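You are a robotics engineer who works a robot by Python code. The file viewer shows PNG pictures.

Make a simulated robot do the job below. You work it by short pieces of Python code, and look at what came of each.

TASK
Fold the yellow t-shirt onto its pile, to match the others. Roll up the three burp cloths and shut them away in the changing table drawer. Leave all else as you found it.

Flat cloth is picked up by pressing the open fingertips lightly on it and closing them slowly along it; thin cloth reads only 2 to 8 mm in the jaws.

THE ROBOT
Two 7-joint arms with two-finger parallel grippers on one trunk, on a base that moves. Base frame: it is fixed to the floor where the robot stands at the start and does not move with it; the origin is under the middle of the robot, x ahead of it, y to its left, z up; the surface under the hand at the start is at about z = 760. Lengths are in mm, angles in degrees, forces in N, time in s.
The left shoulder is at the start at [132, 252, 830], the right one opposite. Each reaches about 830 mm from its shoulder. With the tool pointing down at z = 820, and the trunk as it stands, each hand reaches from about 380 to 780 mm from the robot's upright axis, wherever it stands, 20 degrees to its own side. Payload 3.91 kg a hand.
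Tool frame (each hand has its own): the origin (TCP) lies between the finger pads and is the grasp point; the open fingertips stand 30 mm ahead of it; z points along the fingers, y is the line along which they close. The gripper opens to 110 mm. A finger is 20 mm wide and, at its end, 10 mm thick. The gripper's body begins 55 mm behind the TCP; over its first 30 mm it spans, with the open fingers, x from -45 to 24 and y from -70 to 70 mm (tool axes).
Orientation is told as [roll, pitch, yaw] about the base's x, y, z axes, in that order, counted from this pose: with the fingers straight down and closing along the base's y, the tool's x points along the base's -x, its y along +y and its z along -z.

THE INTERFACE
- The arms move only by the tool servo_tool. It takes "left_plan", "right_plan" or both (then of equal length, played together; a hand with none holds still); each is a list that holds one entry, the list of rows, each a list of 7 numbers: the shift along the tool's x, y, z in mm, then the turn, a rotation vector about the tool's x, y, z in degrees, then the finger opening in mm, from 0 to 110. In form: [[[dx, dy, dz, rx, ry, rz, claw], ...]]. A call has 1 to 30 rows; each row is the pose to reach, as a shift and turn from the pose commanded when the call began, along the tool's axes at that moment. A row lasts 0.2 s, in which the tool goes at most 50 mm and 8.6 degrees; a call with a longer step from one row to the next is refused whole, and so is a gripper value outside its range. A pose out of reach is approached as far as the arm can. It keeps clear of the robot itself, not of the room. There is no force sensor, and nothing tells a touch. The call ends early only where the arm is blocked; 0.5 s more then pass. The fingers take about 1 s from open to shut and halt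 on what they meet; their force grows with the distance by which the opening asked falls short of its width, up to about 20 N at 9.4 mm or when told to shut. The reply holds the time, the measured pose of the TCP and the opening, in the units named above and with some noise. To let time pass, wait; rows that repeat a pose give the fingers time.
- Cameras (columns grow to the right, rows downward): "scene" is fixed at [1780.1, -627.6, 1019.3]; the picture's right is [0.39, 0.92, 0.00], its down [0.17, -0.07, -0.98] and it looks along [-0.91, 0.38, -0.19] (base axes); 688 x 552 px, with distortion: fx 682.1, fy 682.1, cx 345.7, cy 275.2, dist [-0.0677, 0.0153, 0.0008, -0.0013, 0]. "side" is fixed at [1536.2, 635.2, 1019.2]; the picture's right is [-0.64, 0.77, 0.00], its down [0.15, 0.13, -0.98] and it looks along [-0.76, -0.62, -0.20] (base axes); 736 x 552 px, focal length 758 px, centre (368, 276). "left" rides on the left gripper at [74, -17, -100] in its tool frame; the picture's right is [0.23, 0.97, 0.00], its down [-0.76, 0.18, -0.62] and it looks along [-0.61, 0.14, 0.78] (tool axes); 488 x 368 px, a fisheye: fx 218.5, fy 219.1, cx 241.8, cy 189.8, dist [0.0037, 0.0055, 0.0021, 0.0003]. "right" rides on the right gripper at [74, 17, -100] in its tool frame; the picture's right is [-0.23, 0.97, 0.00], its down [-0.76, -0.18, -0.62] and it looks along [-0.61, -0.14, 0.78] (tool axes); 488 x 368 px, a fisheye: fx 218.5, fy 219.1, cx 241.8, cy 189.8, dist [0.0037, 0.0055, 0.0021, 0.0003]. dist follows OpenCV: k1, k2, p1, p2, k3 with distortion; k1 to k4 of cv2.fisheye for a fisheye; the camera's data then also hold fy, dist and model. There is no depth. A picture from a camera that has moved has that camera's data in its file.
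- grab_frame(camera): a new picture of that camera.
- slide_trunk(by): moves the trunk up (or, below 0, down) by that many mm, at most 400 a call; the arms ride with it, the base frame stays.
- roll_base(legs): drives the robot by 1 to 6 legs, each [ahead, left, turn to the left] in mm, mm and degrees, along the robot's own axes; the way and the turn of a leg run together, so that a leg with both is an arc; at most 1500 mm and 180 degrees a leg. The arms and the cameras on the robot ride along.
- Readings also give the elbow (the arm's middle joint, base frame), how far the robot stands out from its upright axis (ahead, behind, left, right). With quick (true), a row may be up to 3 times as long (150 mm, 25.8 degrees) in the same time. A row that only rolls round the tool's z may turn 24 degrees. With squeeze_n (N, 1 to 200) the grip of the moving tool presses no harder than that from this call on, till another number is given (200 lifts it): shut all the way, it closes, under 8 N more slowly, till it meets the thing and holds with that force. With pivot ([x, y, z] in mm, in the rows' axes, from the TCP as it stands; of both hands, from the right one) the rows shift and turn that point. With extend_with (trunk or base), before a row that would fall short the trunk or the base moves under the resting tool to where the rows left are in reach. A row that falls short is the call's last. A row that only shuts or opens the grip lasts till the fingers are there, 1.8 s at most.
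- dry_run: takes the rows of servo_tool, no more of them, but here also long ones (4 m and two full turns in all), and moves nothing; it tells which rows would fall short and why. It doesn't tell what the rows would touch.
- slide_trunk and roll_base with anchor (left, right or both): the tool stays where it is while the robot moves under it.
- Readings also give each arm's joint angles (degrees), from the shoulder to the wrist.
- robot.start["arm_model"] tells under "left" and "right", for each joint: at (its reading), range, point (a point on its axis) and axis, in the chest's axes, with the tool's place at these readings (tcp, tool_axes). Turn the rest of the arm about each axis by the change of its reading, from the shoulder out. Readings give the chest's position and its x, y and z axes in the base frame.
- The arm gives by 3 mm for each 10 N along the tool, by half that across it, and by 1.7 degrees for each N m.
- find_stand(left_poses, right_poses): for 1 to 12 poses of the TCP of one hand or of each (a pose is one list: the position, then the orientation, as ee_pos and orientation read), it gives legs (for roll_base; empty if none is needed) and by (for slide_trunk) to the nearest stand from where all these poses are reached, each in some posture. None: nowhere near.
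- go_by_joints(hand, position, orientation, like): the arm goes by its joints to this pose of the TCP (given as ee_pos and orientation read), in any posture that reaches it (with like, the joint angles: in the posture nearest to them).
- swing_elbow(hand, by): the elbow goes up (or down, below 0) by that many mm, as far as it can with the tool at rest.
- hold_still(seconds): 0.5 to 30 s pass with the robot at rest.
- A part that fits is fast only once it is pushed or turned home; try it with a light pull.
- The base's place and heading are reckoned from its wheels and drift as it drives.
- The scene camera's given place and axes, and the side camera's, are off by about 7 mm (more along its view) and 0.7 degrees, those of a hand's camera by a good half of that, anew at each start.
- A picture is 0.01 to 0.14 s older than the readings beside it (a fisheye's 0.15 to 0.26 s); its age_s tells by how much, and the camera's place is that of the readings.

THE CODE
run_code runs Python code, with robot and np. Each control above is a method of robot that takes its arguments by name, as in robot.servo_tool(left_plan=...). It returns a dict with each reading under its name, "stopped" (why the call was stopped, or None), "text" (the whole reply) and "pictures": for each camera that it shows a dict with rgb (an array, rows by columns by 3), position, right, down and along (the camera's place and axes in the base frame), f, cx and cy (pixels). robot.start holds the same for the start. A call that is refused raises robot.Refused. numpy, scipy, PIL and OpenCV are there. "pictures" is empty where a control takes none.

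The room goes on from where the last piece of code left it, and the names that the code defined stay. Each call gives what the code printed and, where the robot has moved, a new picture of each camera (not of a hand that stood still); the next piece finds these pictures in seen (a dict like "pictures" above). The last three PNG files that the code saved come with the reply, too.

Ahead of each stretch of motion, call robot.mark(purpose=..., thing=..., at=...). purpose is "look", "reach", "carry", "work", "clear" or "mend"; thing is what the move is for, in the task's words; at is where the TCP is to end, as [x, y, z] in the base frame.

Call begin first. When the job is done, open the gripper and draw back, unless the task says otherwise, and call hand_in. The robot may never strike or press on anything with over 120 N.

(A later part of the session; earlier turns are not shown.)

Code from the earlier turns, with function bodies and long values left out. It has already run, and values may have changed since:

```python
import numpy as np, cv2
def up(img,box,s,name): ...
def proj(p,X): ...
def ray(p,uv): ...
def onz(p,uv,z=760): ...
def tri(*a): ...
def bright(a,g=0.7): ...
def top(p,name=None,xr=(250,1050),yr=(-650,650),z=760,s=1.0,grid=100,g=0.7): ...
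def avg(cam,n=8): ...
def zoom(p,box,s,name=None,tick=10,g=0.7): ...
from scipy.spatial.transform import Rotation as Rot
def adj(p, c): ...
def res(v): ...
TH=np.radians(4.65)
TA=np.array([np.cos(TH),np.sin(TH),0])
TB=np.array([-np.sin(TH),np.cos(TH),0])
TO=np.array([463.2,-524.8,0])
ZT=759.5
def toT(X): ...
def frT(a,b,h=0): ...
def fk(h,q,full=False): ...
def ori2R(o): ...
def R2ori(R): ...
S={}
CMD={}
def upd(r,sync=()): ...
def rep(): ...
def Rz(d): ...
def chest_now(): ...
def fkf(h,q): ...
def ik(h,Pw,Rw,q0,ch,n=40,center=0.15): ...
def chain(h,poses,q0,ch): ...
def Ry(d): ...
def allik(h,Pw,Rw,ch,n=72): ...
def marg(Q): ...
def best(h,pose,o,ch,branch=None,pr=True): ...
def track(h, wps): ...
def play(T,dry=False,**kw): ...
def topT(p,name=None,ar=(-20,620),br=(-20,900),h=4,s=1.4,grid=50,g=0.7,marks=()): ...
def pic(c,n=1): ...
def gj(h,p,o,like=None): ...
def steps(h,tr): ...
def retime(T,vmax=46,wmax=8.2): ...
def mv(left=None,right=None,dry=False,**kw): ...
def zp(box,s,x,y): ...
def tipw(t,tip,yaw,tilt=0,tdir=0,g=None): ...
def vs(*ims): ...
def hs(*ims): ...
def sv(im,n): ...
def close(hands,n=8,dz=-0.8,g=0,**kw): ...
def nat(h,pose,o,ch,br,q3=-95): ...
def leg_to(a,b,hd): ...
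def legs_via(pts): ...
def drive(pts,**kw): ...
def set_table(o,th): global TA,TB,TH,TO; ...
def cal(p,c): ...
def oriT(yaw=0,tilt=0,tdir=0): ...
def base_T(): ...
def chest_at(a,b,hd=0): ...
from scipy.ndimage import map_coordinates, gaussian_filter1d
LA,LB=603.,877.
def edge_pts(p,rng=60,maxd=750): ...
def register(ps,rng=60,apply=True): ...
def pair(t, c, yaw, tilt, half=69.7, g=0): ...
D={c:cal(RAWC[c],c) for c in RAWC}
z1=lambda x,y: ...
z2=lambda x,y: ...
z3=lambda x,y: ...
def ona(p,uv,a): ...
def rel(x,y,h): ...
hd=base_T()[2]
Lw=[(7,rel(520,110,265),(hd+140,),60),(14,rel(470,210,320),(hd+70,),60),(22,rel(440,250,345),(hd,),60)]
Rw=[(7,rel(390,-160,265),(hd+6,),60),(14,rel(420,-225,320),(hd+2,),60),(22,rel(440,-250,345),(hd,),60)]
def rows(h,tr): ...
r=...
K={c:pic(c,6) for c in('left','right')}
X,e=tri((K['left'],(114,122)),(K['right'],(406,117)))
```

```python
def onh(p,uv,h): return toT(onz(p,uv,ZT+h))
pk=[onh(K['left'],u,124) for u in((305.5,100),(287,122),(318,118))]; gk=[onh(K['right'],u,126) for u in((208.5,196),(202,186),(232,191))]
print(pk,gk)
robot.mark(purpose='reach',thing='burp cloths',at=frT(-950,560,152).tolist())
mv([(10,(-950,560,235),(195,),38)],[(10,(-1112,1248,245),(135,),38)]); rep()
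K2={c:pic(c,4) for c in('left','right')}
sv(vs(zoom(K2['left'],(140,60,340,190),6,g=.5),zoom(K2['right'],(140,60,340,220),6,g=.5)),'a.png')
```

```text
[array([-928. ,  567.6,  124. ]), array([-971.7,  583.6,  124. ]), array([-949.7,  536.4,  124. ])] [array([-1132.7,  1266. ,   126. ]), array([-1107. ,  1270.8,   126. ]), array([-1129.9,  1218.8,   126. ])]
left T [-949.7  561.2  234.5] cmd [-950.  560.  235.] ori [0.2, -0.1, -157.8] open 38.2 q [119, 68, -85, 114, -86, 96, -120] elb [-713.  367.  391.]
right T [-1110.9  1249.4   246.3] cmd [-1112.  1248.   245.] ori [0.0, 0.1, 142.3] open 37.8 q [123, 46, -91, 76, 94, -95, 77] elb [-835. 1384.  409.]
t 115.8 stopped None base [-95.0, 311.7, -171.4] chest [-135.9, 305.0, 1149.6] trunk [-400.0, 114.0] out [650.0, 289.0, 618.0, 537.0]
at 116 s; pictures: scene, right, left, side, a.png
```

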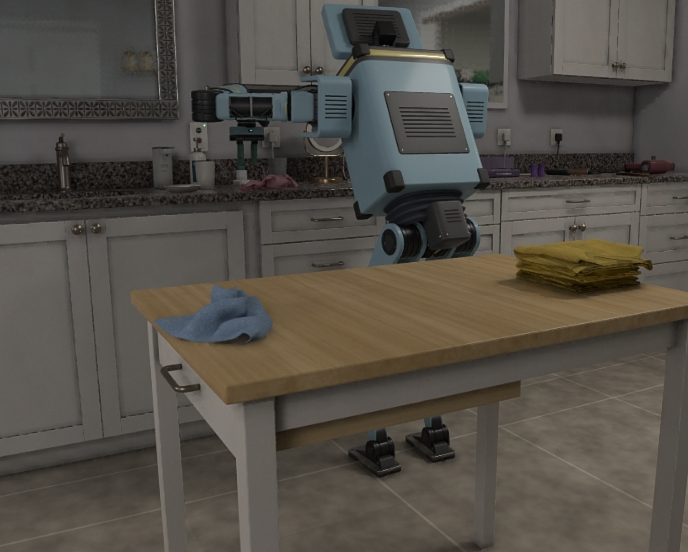

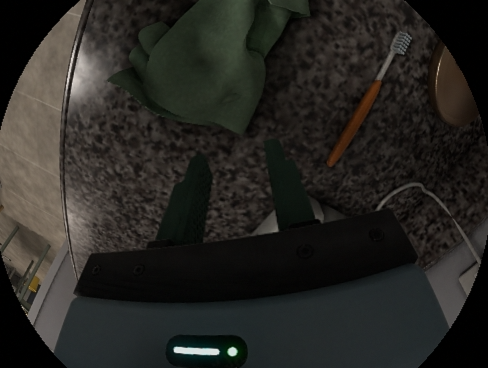

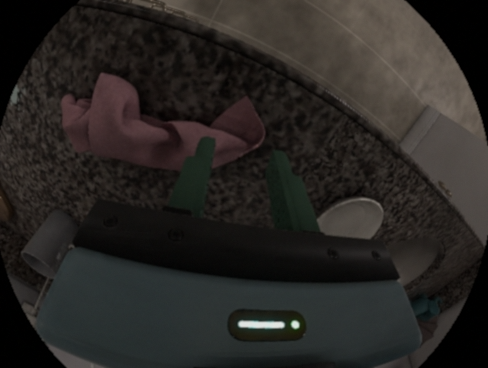

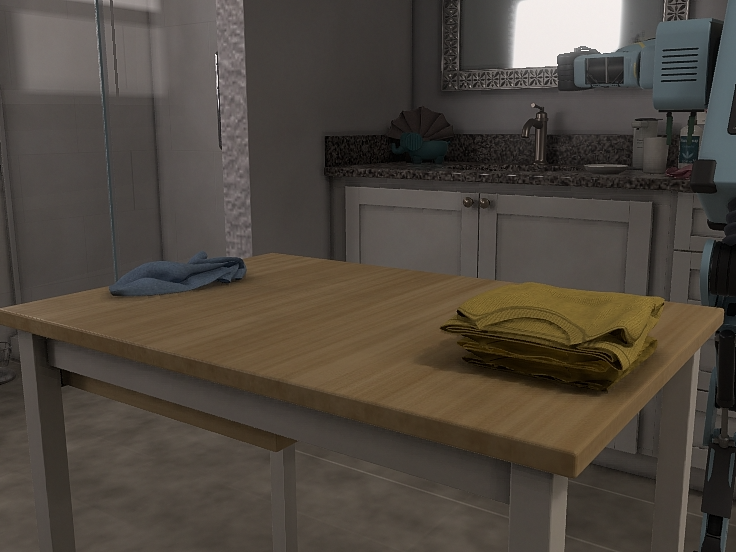

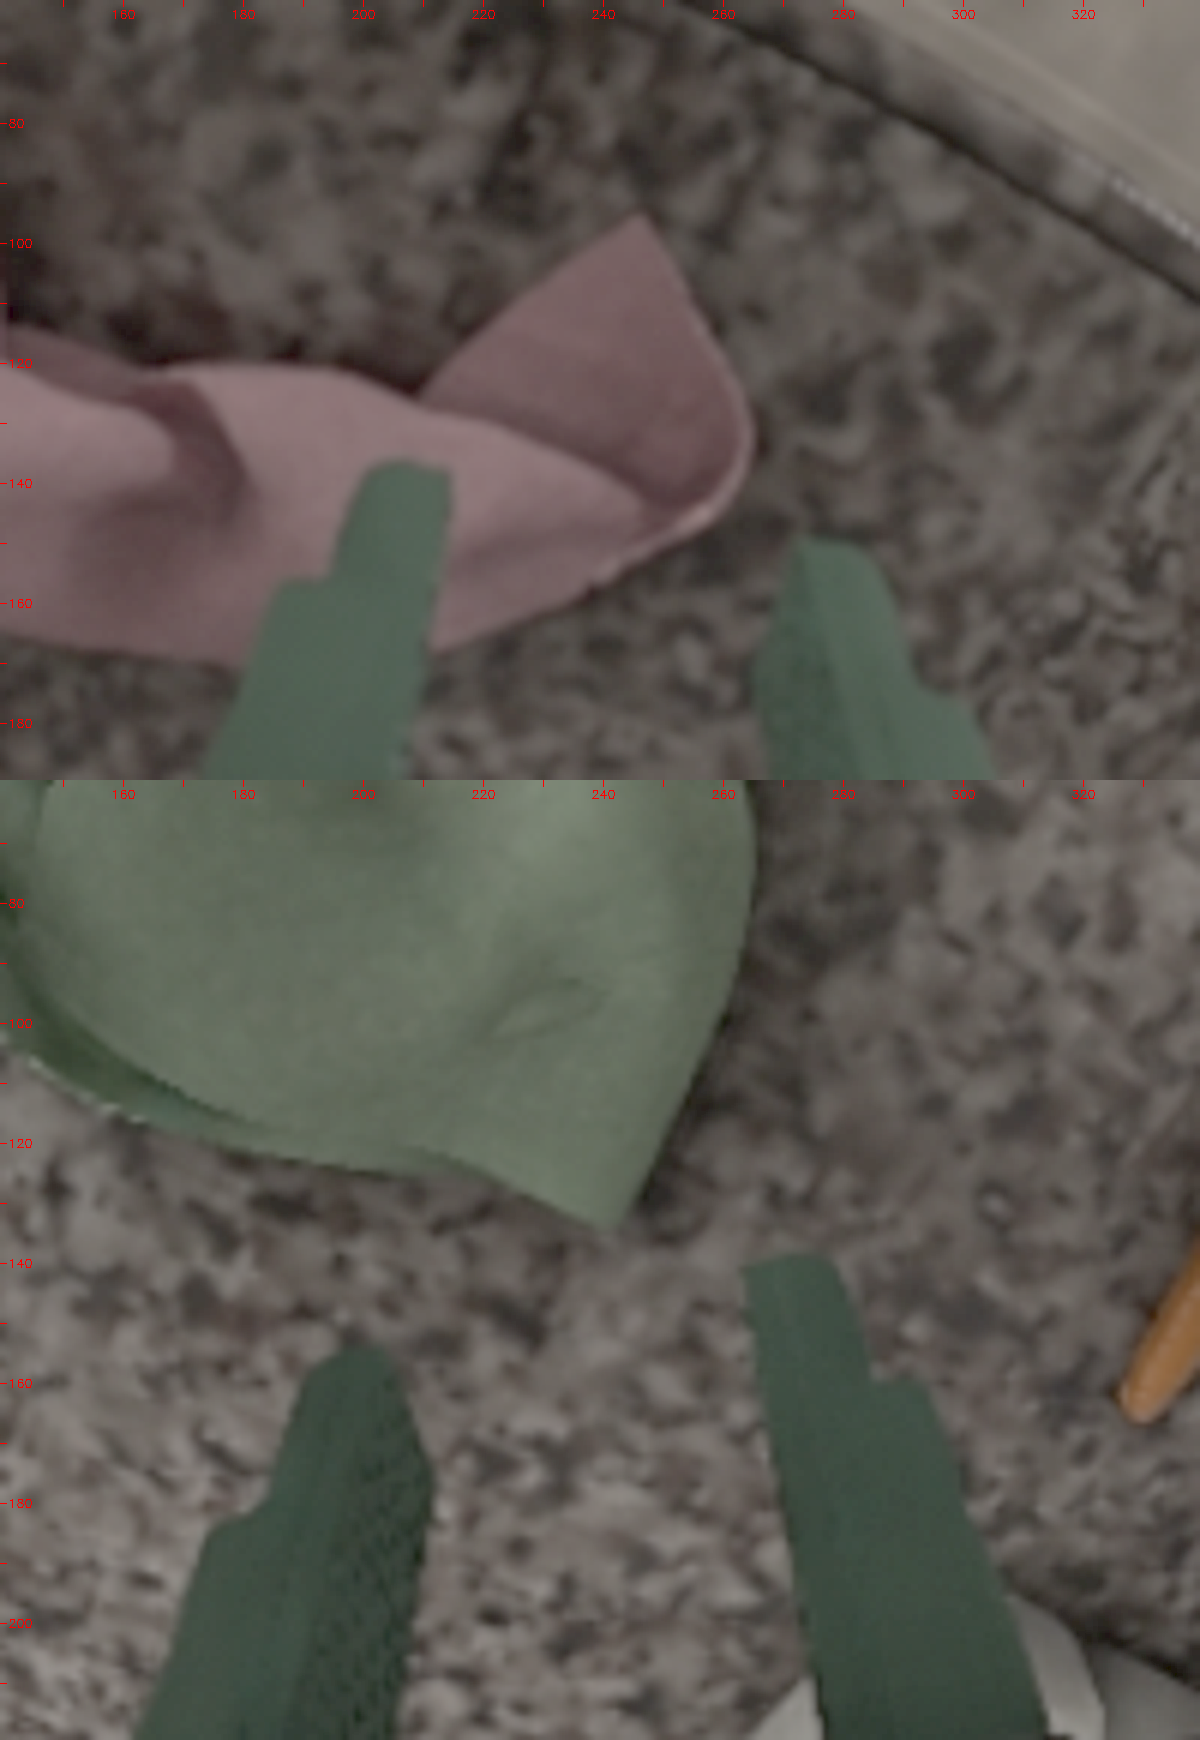

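```python
for n,h,a,b in [('pink',"left",(305.5,100),(246,94.8)),('green','right',(208.5,196.3),(241.5,134.5)),('green2','right',(176.5,131.5),(108,80)),('green3','right',(277,178),(310,14))]:
    X,e=tri((K[h],a),(K2[h],b)); print(n,toT(X),e)
print([onh(K2['left'],u,124) for u in((246,94.8),(215,121),(260,118))])
print([onh(K2['right'],u,128) for u in((241.5,134.5),(215,123),(256,108),(231,97))])
print('box',onh(K2['right'],(300,197),150),'brush',onh(K2['right'],(330,165),126))
```

```text
pink [-927.4  567.6  123.4] [0.7, 0.7]
green [-1119.6  1260.8   144.1] [1.2, 1.2]
green2 [-980.3 1265.2  162. ] [0.8, 0.8]
green3 [-1105.1  1131.5   144. ] [2.1, 2.1]
[array([-926.5,  567.7,  124. ]), array([-966.2,  583. ,  124. ]), array([-941.6,  543.1,  124. ])]
[array([-1123.5,  1268.3,   128. ]), array([-1092.5,  1271.3,   128. ]), array([-1120.1,  1234.9,   128. ]), array([-1092.6,  1238.2,   128. ])]
box [-1219.9  1290.2   150. ] brush [-1237.1  1242.7   126. ]
at 116 s; pictures: none, as the robot has not moved
```

```python
robot.mark(purpose='reach',thing='burp cloths',at=frT(-951,561.5,152).tolist())
mv([(6,(-951,561.5,180),(195,),32),(11,(-951,561.5,152),None,32)],[(6,(-1109,1247,186),(168,),42),(11,(-1109,1247,152.5),None,42)]); rep()
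```

```text
left T [-951.9  561.6  153.4] cmd [-951.   561.5  152. ] ori [0.2, -0.1, -157.9] open 32.0 q [110, 68, -89, 114, -94, 87, -120] elb [-713.  369.  362.]
right T [-1110.1  1248.    152.7] cmd [-1109.   1247.    152.5] ori [0.0, 0.2, 175.1] open 42.1 q [113, 46, -91, 78, 88, -86, 45] elb [-836. 1389.  367.]
t 118.3 stopped None base [-95.0, 311.7, -171.4] chest [-135.9, 304.9, 1149.6] trunk [-400.0, 114.0] out [641.0, 289.0, 617.0, 539.0]
at 118 s; pictures: scene, right, left, side
```

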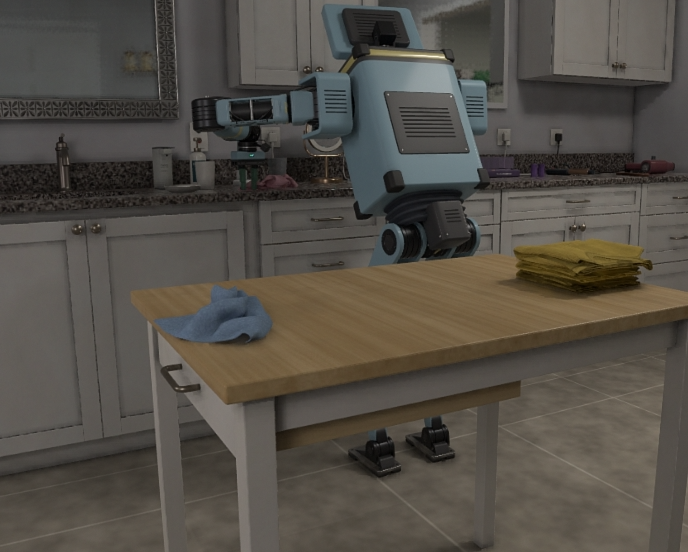

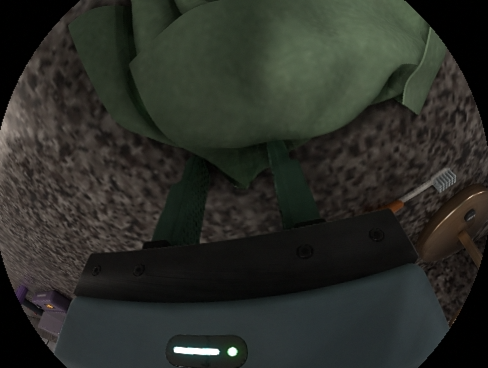

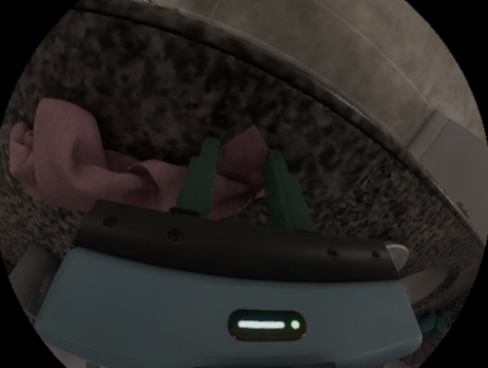

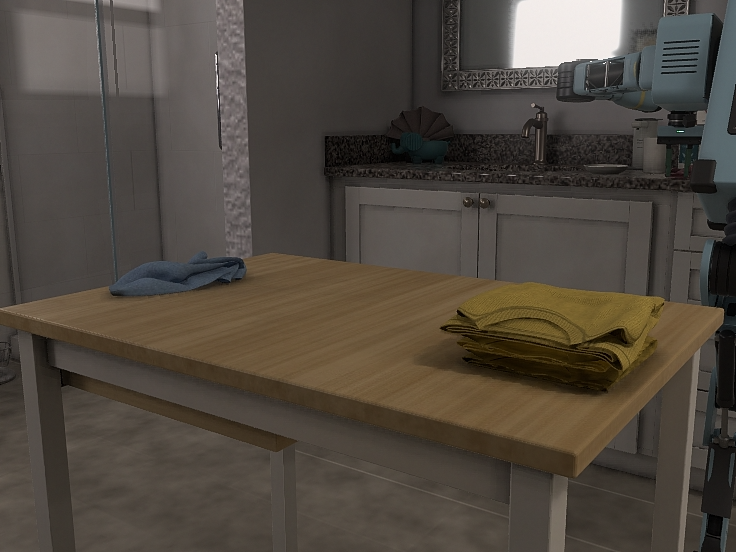

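```python
close(('left','right'),n=5,dz=-1.2); rep()
sv(hs(zoom(pic('left',2),(160,90,320,240),4,g=.5,tick=0),zoom(pic('right',2),(160,90,320,240),4,g=.5,tick=0)),'a.png')
```

```text
left T [-951.8  561.6  152.9] cmd [-951.   561.5  150.8] ori [0.1, -0.1, -158.0] open 0.0 q [110, 68, -89, 114, -95, 86, -120] elb [-710.  370.  364.]
right T [-1109.9  1248.5   152.7] cmd [-1109.   1247.    151.3] ori [-0.1, 0.2, 175.1] open 8.6 q [113, 46, -91, 78, 88, -86, 45] elb [-835. 1388.  365.]
t 129.7 stopped None base [-95.0, 311.7, -171.4] chest [-135.5, 304.9, 1149.6] trunk [-400.0, 114.0] out [641.0, 290.0, 617.0, 539.0]
at 130 s; pictures: scene, right, left, side, a.png
```

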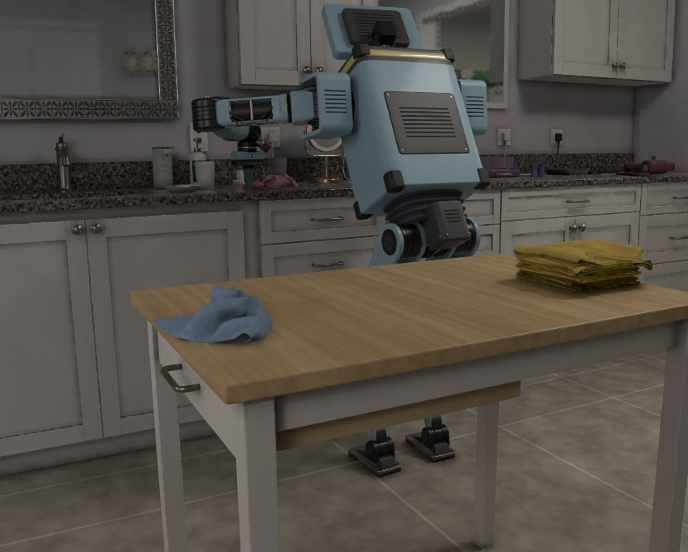

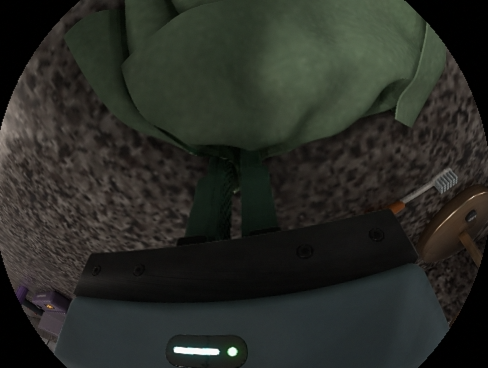

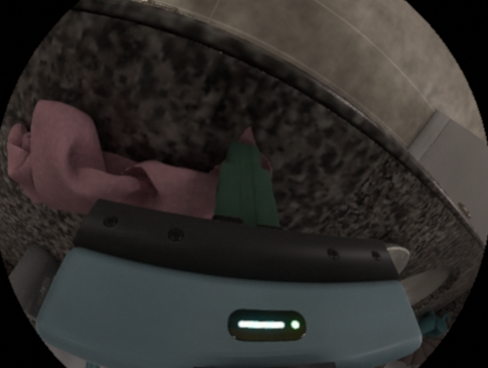

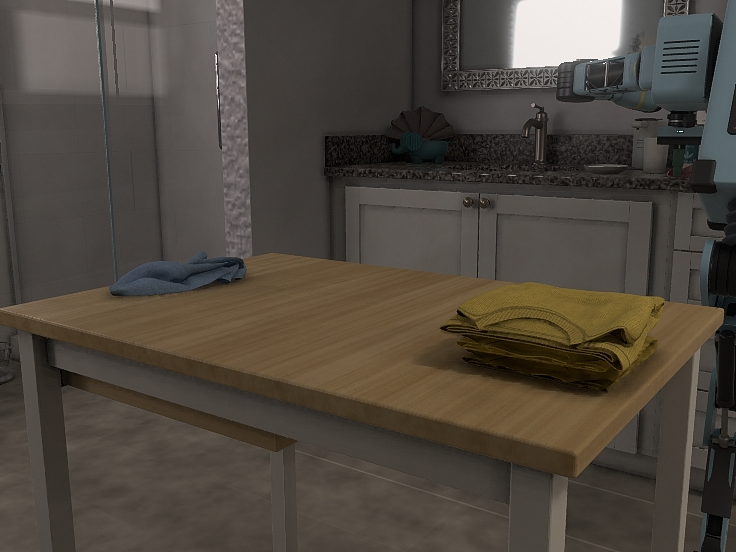

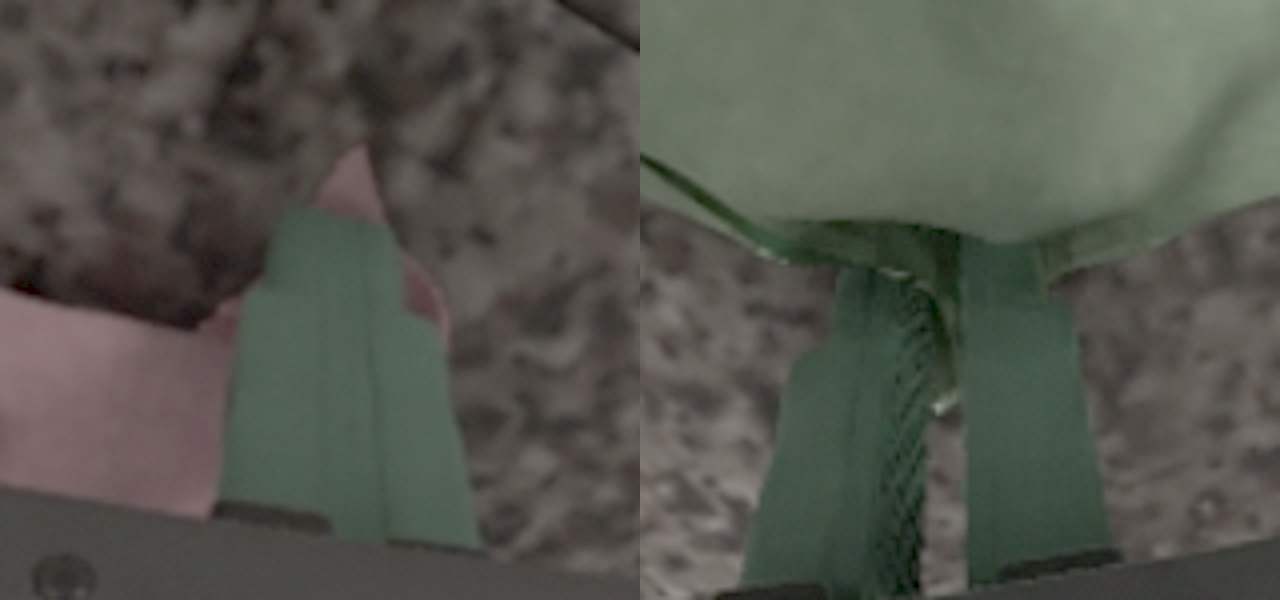

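```python
robot.mark(purpose='mend',thing='pink burp cloth',at=frT(-960,562,152).tolist())
mv([(2,(-951,561.5,166),None,4),(7,(-955,562,205),None,44)],[(2,(-1107,1247,166),None,0),(7,(-1085,1240,235),None,0)]); rep()
K3={c:pic(c,4) for c in('left',)}
sv(hs(zoom(K3['left'],(140,60,320,210),5,g=.5),topT(K3['left'],ar=(-1060,-900),br=(480,640),h=124,s=4,g=.5,grid=20)),'a.png')
```

```text
left T [-954.7  562.4  207. ] cmd [-955.  562.  205.] ori [-0.2, -0.1, -158.0] open 44.0 q [119, 68, -88, 114, -88, 93, -121] elb [-718.  369.  381.]
right T [-1086.2  1240.7   233.8] cmd [-1085.  1240.   235.] ori [-0.2, 0.2, 175.0] open 2.8 q [124, 50, -92, 85, 94, -94, 49] elb [-824. 1403.  400.]
t 131.6 stopped None base [-95.0, 311.7, -171.4] chest [-138.4, 304.7, 1144.1] trunk [-400.0, 114.0] out [619.0, 292.0, 617.0, 554.0]
at 132 s; pictures: scene, right, left, side, a.png
```

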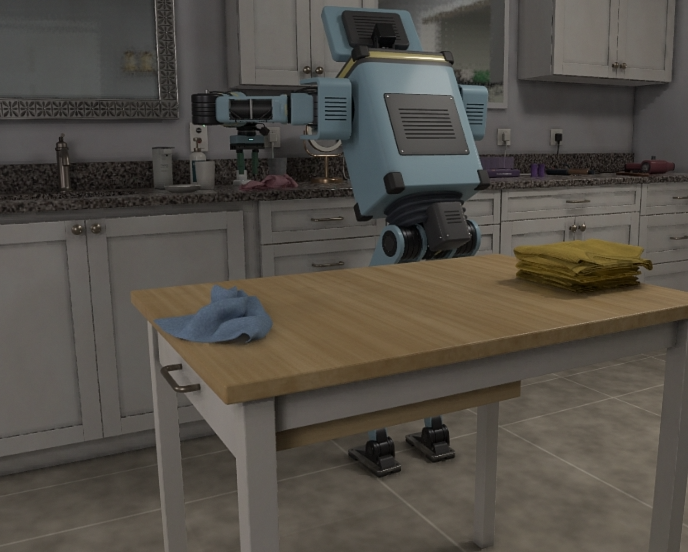

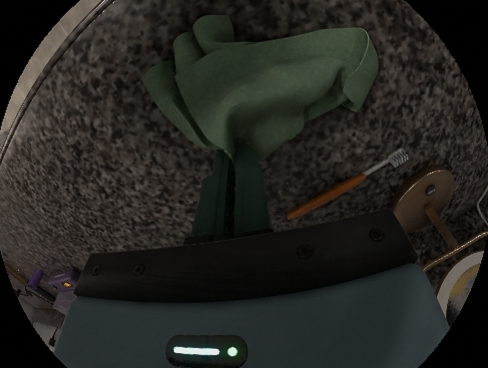

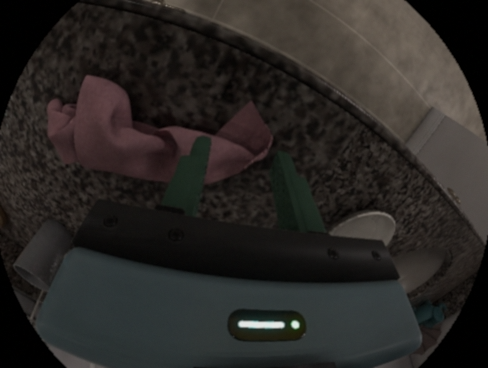

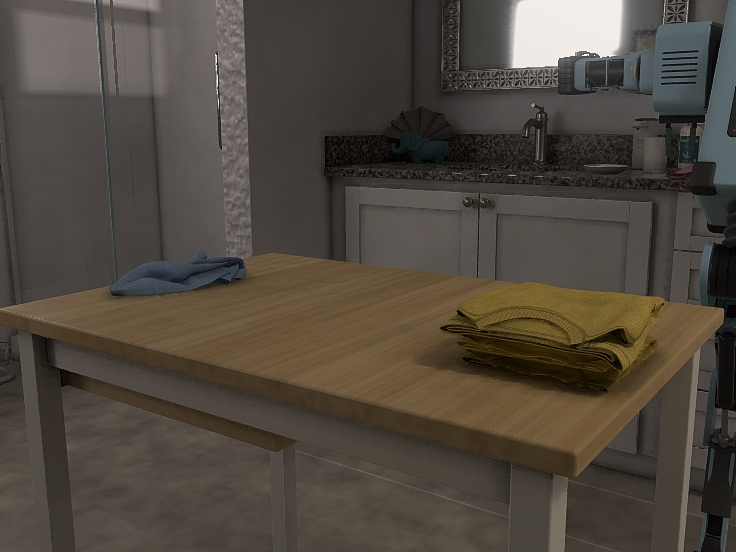

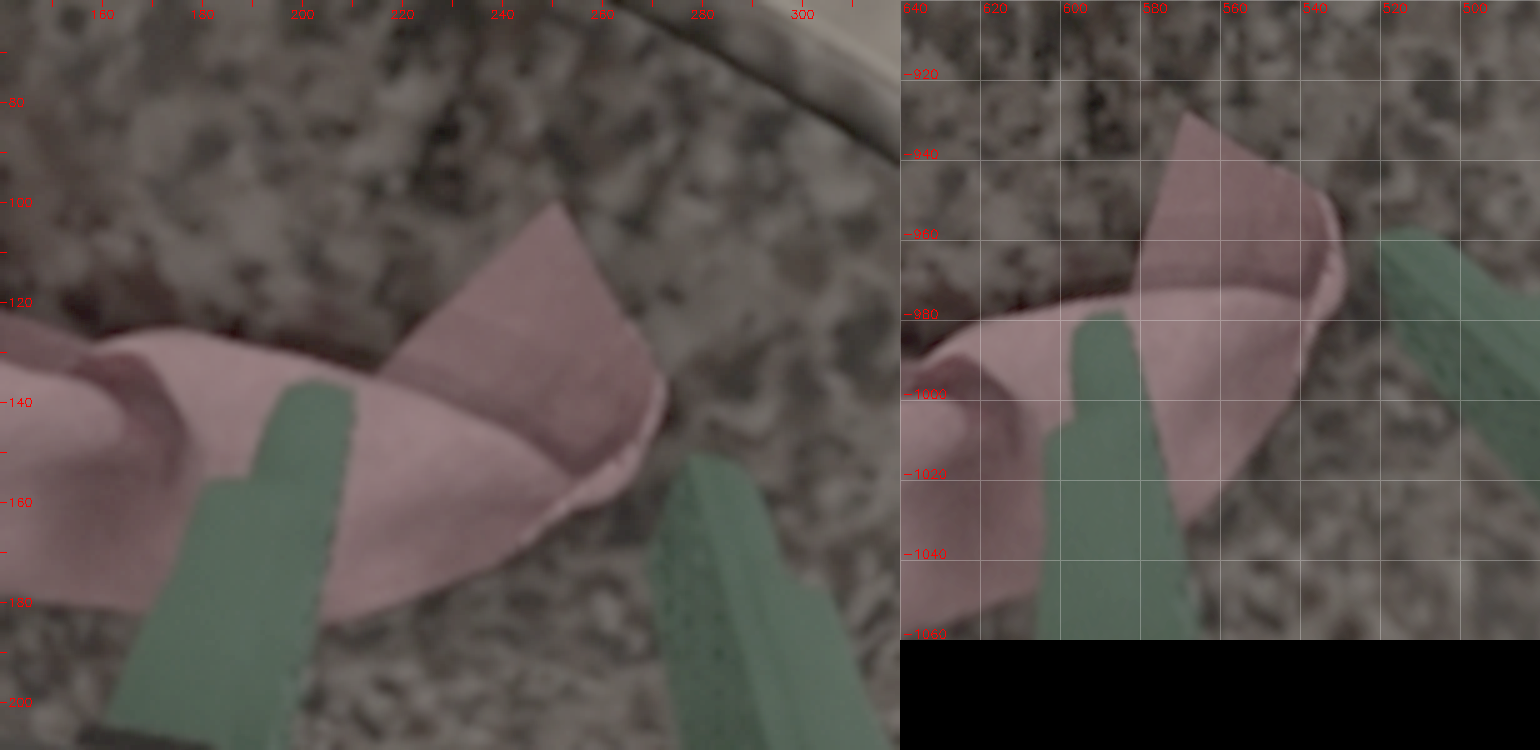

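```python
robot.mark(purpose='mend',thing='pink burp cloth',at=frT(-955,543,152).tolist())
mv([(4,(-955,543,177),(182,),40),(8,(-955,543,151.3),None,40)]); close(('left',),n=4,dz=-0.5); rep()
sv(zoom(pic('left',2),(160,90,320,240),4,g=.5,tick=0),'a.png')
```

```text
left T [-954.   544.7  151.9] cmd [-955.   543.   150.8] ori [0.1, -0.2, -170.8] open 3.2 q [114, 70, -93, 112, -93, 86, -137] elb [-704.  366.  366.]
right T [-1086.1  1240.9   233.7] cmd [-1085.  1240.   235.] ori [-0.2, 0.2, 175.0] open 2.8 q [124, 50, -91, 85, 94, -94, 49] elb [-824. 1403.  400.]
t 140.1 stopped None base [-95.0, 311.7, -171.4] chest [-138.4, 304.8, 1143.9] trunk [-400.0, 114.0] out [619.0, 292.0, 622.0, 554.0]
at 140 s; pictures: scene, left, side, a.png
```

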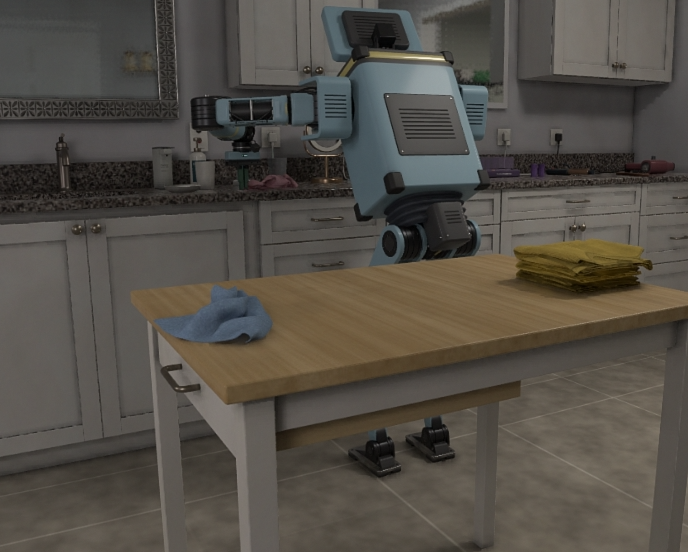

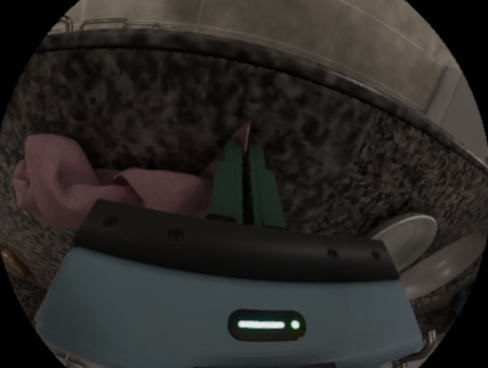

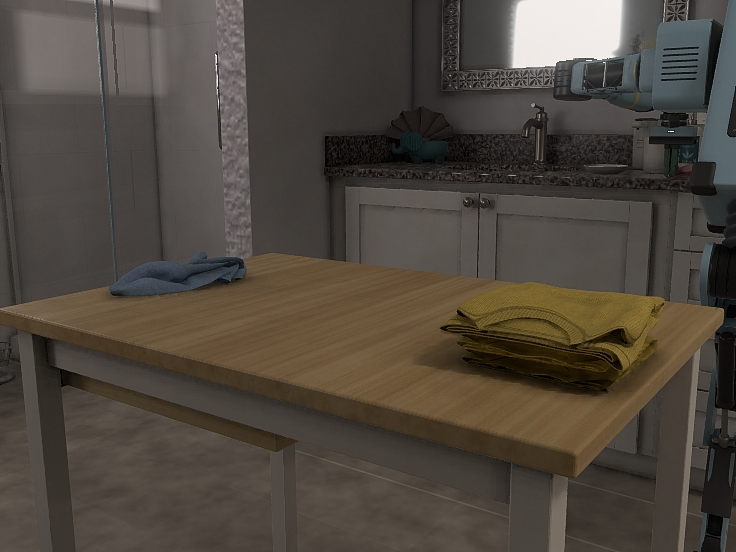

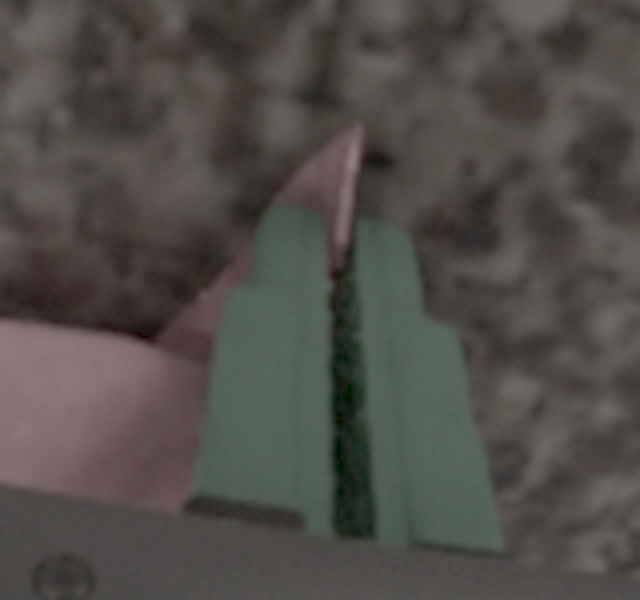

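```python
print('wall corner',ona(D['scene'],(227,85),-1445))
for a in(-1100,-1150,-1200,-1250,-1300): print(a,ona(D['scene'],(240,84),a),ona(D['scene'],(375,86),a))
```

```text
wall corner [-1445.    668.2   520.7]
-1100 [-1100.    606.7   492.3] [-1100.   1163.    500.1]
-1150 [-1150.    623.6   497.2] [-1150.   1191.5   505.1]
-1200 [-1200.    640.6   502.1] [-1200.   1220.    510.2]
-1250 [-1250.    657.5   507. ] [-1250.   1248.5   515.2]
-1300 [-1300.    674.5   511.9] [-1300.   1277.    520.3]
at 140 s; pictures: none, as the robot has not moved
```

```python
robot.mark(purpose='carry',thing='burp cloths',at=frT(150,400,400).tolist())
Lw=[(3,(-955,552,190),None,0),(9,(-965,640,340),(182,12,182),0),(17,(-955,680,490),(182,28,182),0)]
Rw=[(3,(-1070,1230,270),None,0),(9,(-1020,1190,380),(178,12,182),0),(17,(-965,1160,490),(182,28,182),0)]
r=mv(Lw,Rw,dry=True)
if 'every row' in r['text']: mv(Lw,Rw); rep()
```

```text
left rows 17 max step 33.8 mm 2.6 deg
right rows 17 max step 23.3 mm 3.4 deg
every row is in reach
left T [-954.6  680.4  490.2] cmd [-955.  680.  490.] ori [-0.2, -27.7, -170.8] open 3.2 q [146, 48, -72, 111, -82, 108, -115] elb [-770.  435.  502.]
right T [-964.8 1161.   489.9] cmd [-965. 1160.  490.] ori [-0.1, -28.1, -171.0] open 2.8 q [148, 52, -75, 112, 99, -105, 62] elb [-776. 1414.  505.]
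t 143.8 stopped None base [-95.0, 311.7, -171.4] chest [-137.0, 305.1, 1146.7] trunk [-400.0, 114.0] out [473.0, 291.0, 554.0, 568.0]
at 144 s; pictures: scene, right, left, side
```

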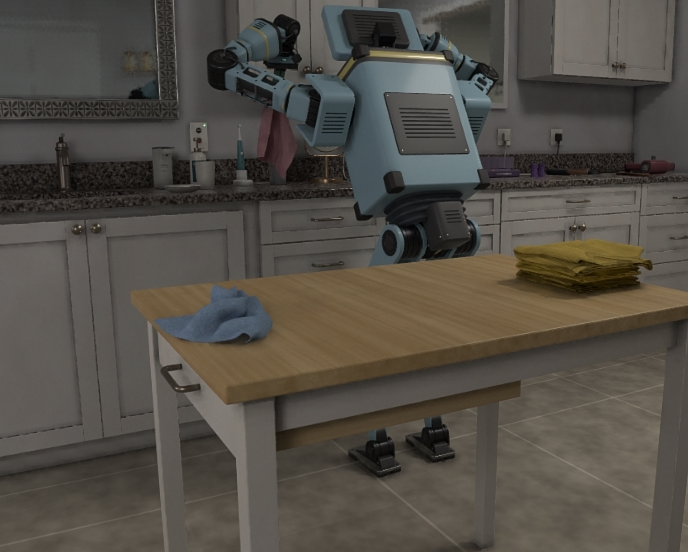

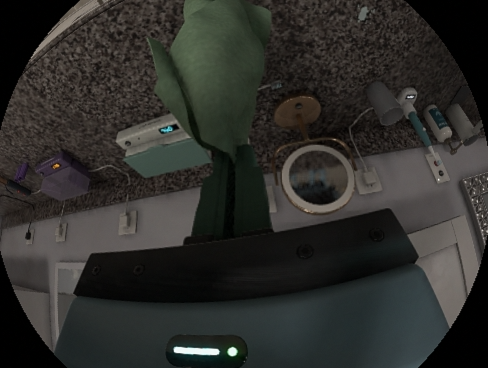

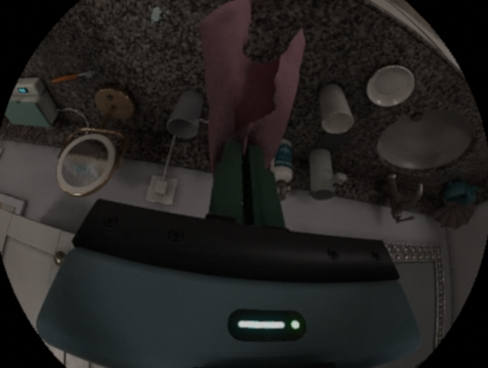

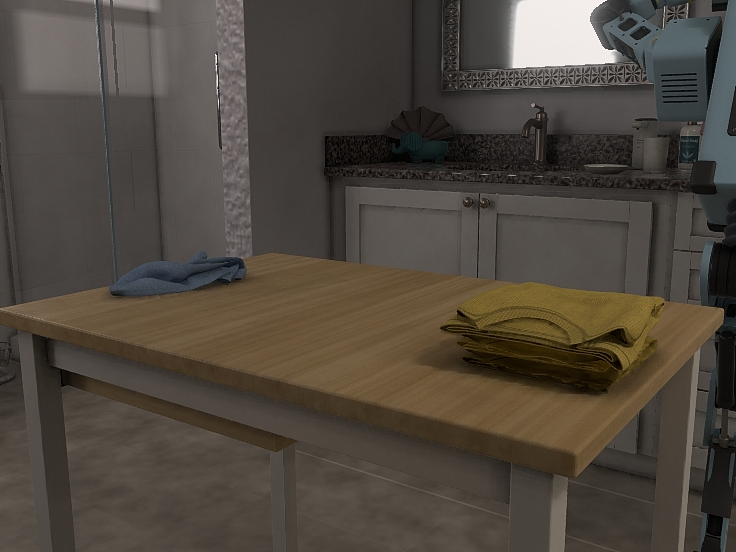

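```python
robot.mark(purpose='carry',thing='burp cloths',at=frT(140,560,490).tolist())
r=drive([(-425,880,215),(-400,560,300),(-310,320,360)])
```

```text
[[-70.8, 70.6, 33.47], [337.1, 102.8, 85.0], [207.3, -170.5, 60.0]]
left T [144.2 496.1 491.6] cmd [144.2 496.1 491.6] ori [-0.1, -27.8, 2.1] open 3.1 q [146, 48, -72, 112, -82, 108, -115] elb [-11. 758. 504.]
right T [ 95.4  17.5 489.6] cmd [ 95.4  17.5 489.6] ori [-0.1, -28.0, 1.9] open 2.7 q [148, 52, -75, 112, 99, -105, 62] elb [-119. -212.  506.]
t 152.4 stopped None base [167.0, -277.1, 1.6] chest [213.3, -274.6, 1146.3] trunk [-401.0, 114.0] out [473.0, 291.0, 554.0, 568.0]
base T [-325.6  307.6   -5.5]
at 152 s; pictures: scene, right, left, side
```

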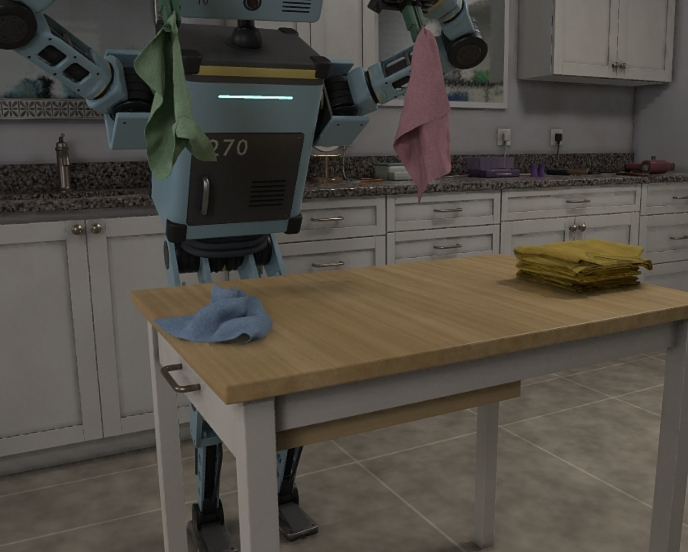

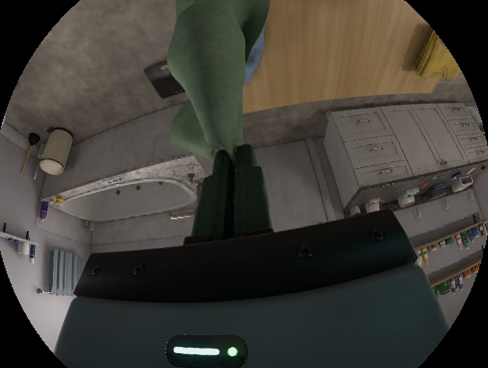

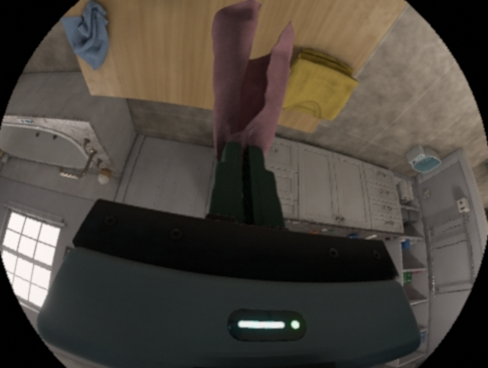

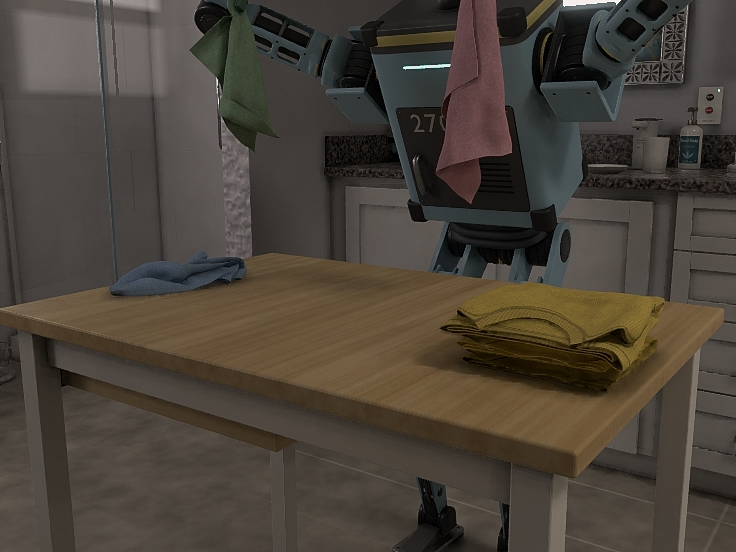

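```python
C={c:pic(c,2) for c in('left','right')}
register([C['left'],C['right']],rng=70); print(base_T()); rep()
C.update({c:pic(c,3) for c in('scene','side')})
sv(hs(zoom(C['scene'],(115,0,235,190),5),zoom(C['side'],(175,0,295,190),5)),'a.png')
sv(hs(zoom(C['scene'],(370,0,480,215),4),zoom(C['side'],(420,0,530,215),4)),'b.png')
sv(topT(C['left'],ar=(-40,660),br=(-60,940),h=0,s=0.9),'c.png')
```

```text
table [ 529.6 -586.7] 1.07 {3: (13, 0.1)}
[-356.8  316.3    0.5]
left T [ 90.7 553.  491.6] cmd [ 90.7 553.  491.6] ori [-0.1, -27.8, 2.1] open 3.1 q [146, 48, -72, 112, -82, 108, -115] elb [-91. 798. 504.]
right T [ 92.3  71.9 489.6] cmd [ 92.3  71.9 489.6] ori [-0.1, -28.0, 1.9] open 2.7 q [148, 52, -75, 112, 99, -105, 62] elb [ -97. -179.  506.]
t 152.4 stopped None base [167.0, -277.1, 1.6] chest [213.3, -274.6, 1146.3] trunk [-401.0, 114.0] out [473.0, 291.0, 554.0, 568.0]
at 156 s; pictures: a.png, b.png, c.png
```

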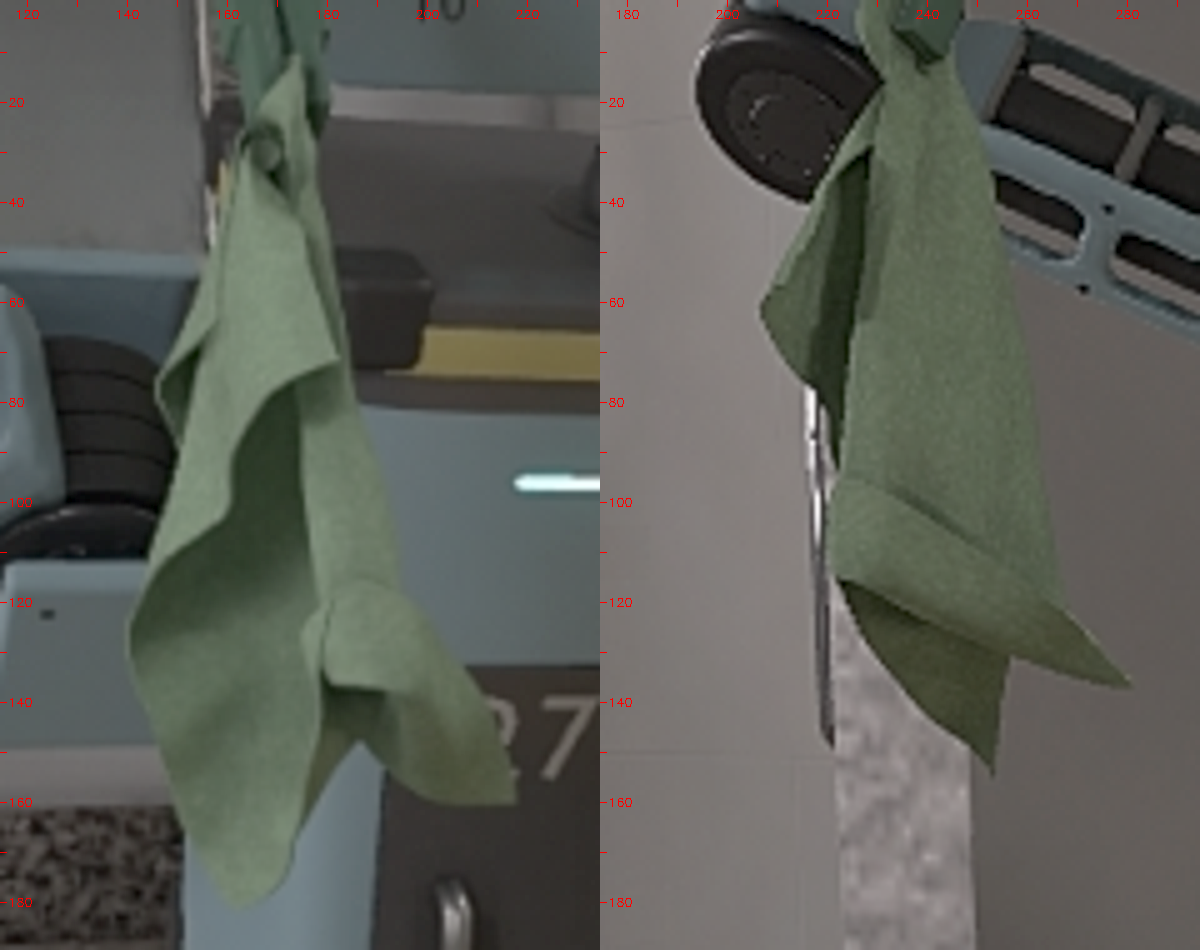

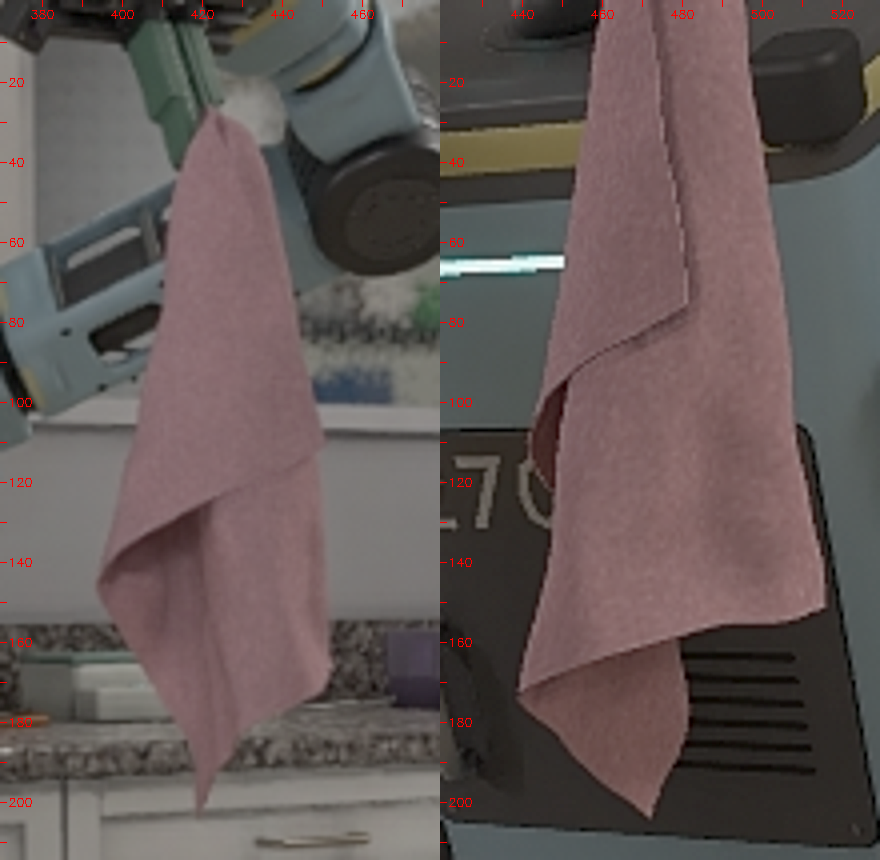

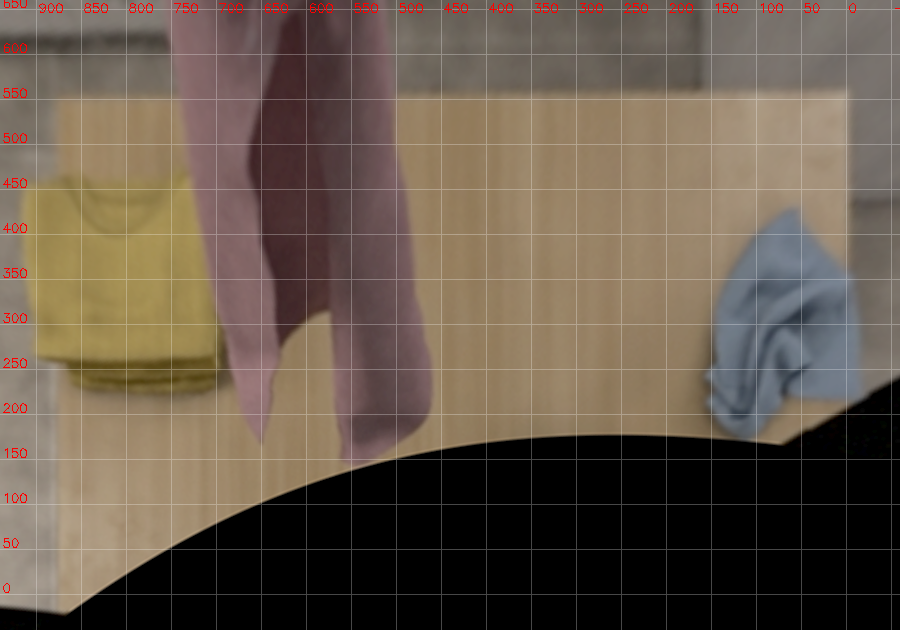

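```python
def edge_pts(p,rng=60,maxd=850):
    out=[]; img=p['rgb'].astype(float); d=np.arange(-rng,rng+.1,1.)
    for e,(o,t,n,L) in enumerate([((0,0),(0,1),(-1,0),LB),((LA,0),(0,1),(1,0),LB),((0,0),(1,0),(0,-1),LA),((0,LB),(1,0),(0,1),LA)]):
        for u in np.arange(15,L-10,12):
            q=np.array(o)+u*np.array(t)+d[:,None]*np.array(n); X=TO+q[:,:1]*TA+q[:,1:]*TB+[0,0,ZT]
            if np.linalg.norm(X[rng]-p['position'])>maxd: continue
            if (toT(p['position'])[:2]-q[rng])@np.array(n)>0: continue
            uv=proj(p,X); ok=(uv[:,0]>2)&(uv[:,0]<485)&(uv[:,1]>2)&(uv[:,1]<365)
            c=np.stack([map_coordinates(img[...,k],[uv[:,1],uv[:,0]],order=1) for k in range(3)],1)
            sat=(c[:,0]-c[:,2])/(c[:,0]+1); g=-gaussian_filter1d(c[:,0]-c[:,2],2,order=1); g[~ok]=0; i=g[12:-12].argmax()+12
            if not ok[i-12:i+12].all(): continue
            ci=c[i-12:i-5].mean(0); co=c[i+5:i+12].mean(0)
            si=(ci[0]-ci[2])/(ci[0]+1); so=(co[0]-co[2])/(co[0]+1)
            if 0.24<si<0.6 and 1.5*ci[1]>ci[0]>1.12*ci[1] and ci[1]>1.1*ci[2] and -0.03<so<min(0.27,si-0.1) and co[0]>35 and 1.15*co[1]>co[0]>=co[1]-1: out.append((e,X[i][:2]))
    return out
set_table((TO-46*TA)[:2],TH)
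register([C['left'],C['right']],rng=30); print(base_T())
C.update({c:pic(c,2) for c in('scene','side')})
for h in('left','right'):
    e=np.array(S[h+'_ee_pos']); R=ori2R(S[h+'_orientation']); print(h,toT(e+30*R[:,2]),[proj(C[c],e+30*R[:,2]).round(1) for c in('scene','side')])
for n,a,b in [('pink B',(450.3,109.5),(481.5,76)),('pink D',(452,169),(515.5,151)),('pink C',(419,203),(472.5,204)),('green a',(182.3,72),(206.3,62)),('green b',(162,181),(253,155)),('green c',(217.3,160),(280.7,137))]:
    X,e=tri((C['scene'],a),(C['side'],b)); print(n,toT(X),e)
```

```text
table [ 477.2 -588.5] 1.01 {1: (36, 0.2), 3: (28, -0.1)}
[-304.7  316.8    0.6]
left [156.5 554.2 465.1] [array([422.9,  39.3]), array([482.2, -24.5])]
right [158.8  73.1 463.1] [array([175. ,  23.4]), array([234.4,   7.6])]
pink B [207.9 583.3 327.2] [1.8, 1.8]
pink D [166.9 618.3 219. ] [5.2, 5.2]
pink C [154.8 547.  146.1] [1.4, 1.4]
green a [223.3  64.8 373.1] [5.9, 5.9]
green b [100.5  50.8 205.9] [1.0, 1.0]
green c [125.4 144.2 240.2] [0.7, 0.7]
at 156 s; pictures: none, as the robot has not moved
```

```python
rep()
robot.mark(purpose='carry',thing='green burp cloth',at=frT(160,40,60).tolist())
Rw=[(8,(85,195,330),(0,12,0),0),(12,(85,195,262),(0,6,0),0),(18,(120,125,160),(0,0,0),0),(24,(160,45,62),(0,0,0),0)]
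pl=toT(CMD['left'][0])
Lw=[(8,(165,545,450),(60,15,0),0),(16,(180,515,400),(120,5,0),0),(24,(185,490,370),(180,0,0),0)]
r=mv(Lw,Rw,dry=True)
if 'every row' in r['text']: mv(Lw,Rw); rep()
```

```text
left T [142.6 554.  491.6] cmd [142.6 554.  491.6] ori [-0.1, -27.8, 2.1] open 3.1 q [146, 48, -72, 112, -82, 108, -115] elb [-39. 798. 504.]
right T [144.7  72.9 489.6] cmd [144.7  72.9 489.6] ori [-0.1, -28.0, 1.9] open 2.7 q [148, 52, -75, 112, 99, -105, 62] elb [ -45. -178.  506.]
t 152.4 stopped None base [167.0, -277.1, 1.6] chest [213.3, -274.6, 1146.3] trunk [-401.0, 114.0] out [473.0, 291.0, 554.0, 568.0]
left rows 25 max step 8.0 mm 7.9 deg
right rows 25 max step 31.2 mm 2.1 deg
every row is in reach
left T [186.5 488.2 369.5] cmd [185. 490. 370.] ori [-0.1, 0.1, -178.8] open 3.1 q [145, 35, -97, 96, -66, 97, 61] elb [ 12. 739. 509.]
right T [161.8  44.7  62. ] cmd [160.  45.  62.] ori [0.1, -0.2, 1.3] open 2.7 q [108, 55, -102, 109, 79, -74, 57] elb [ -25. -186.  340.]
t 161.7 stopped None base [167.2, -277.3, 1.6] chest [212.1, -274.1, 1148.0] trunk [-401.0, 114.0] out [593.0, 290.0, 488.0, 579.0]
at 162 s; pictures: scene, right, left, side
```

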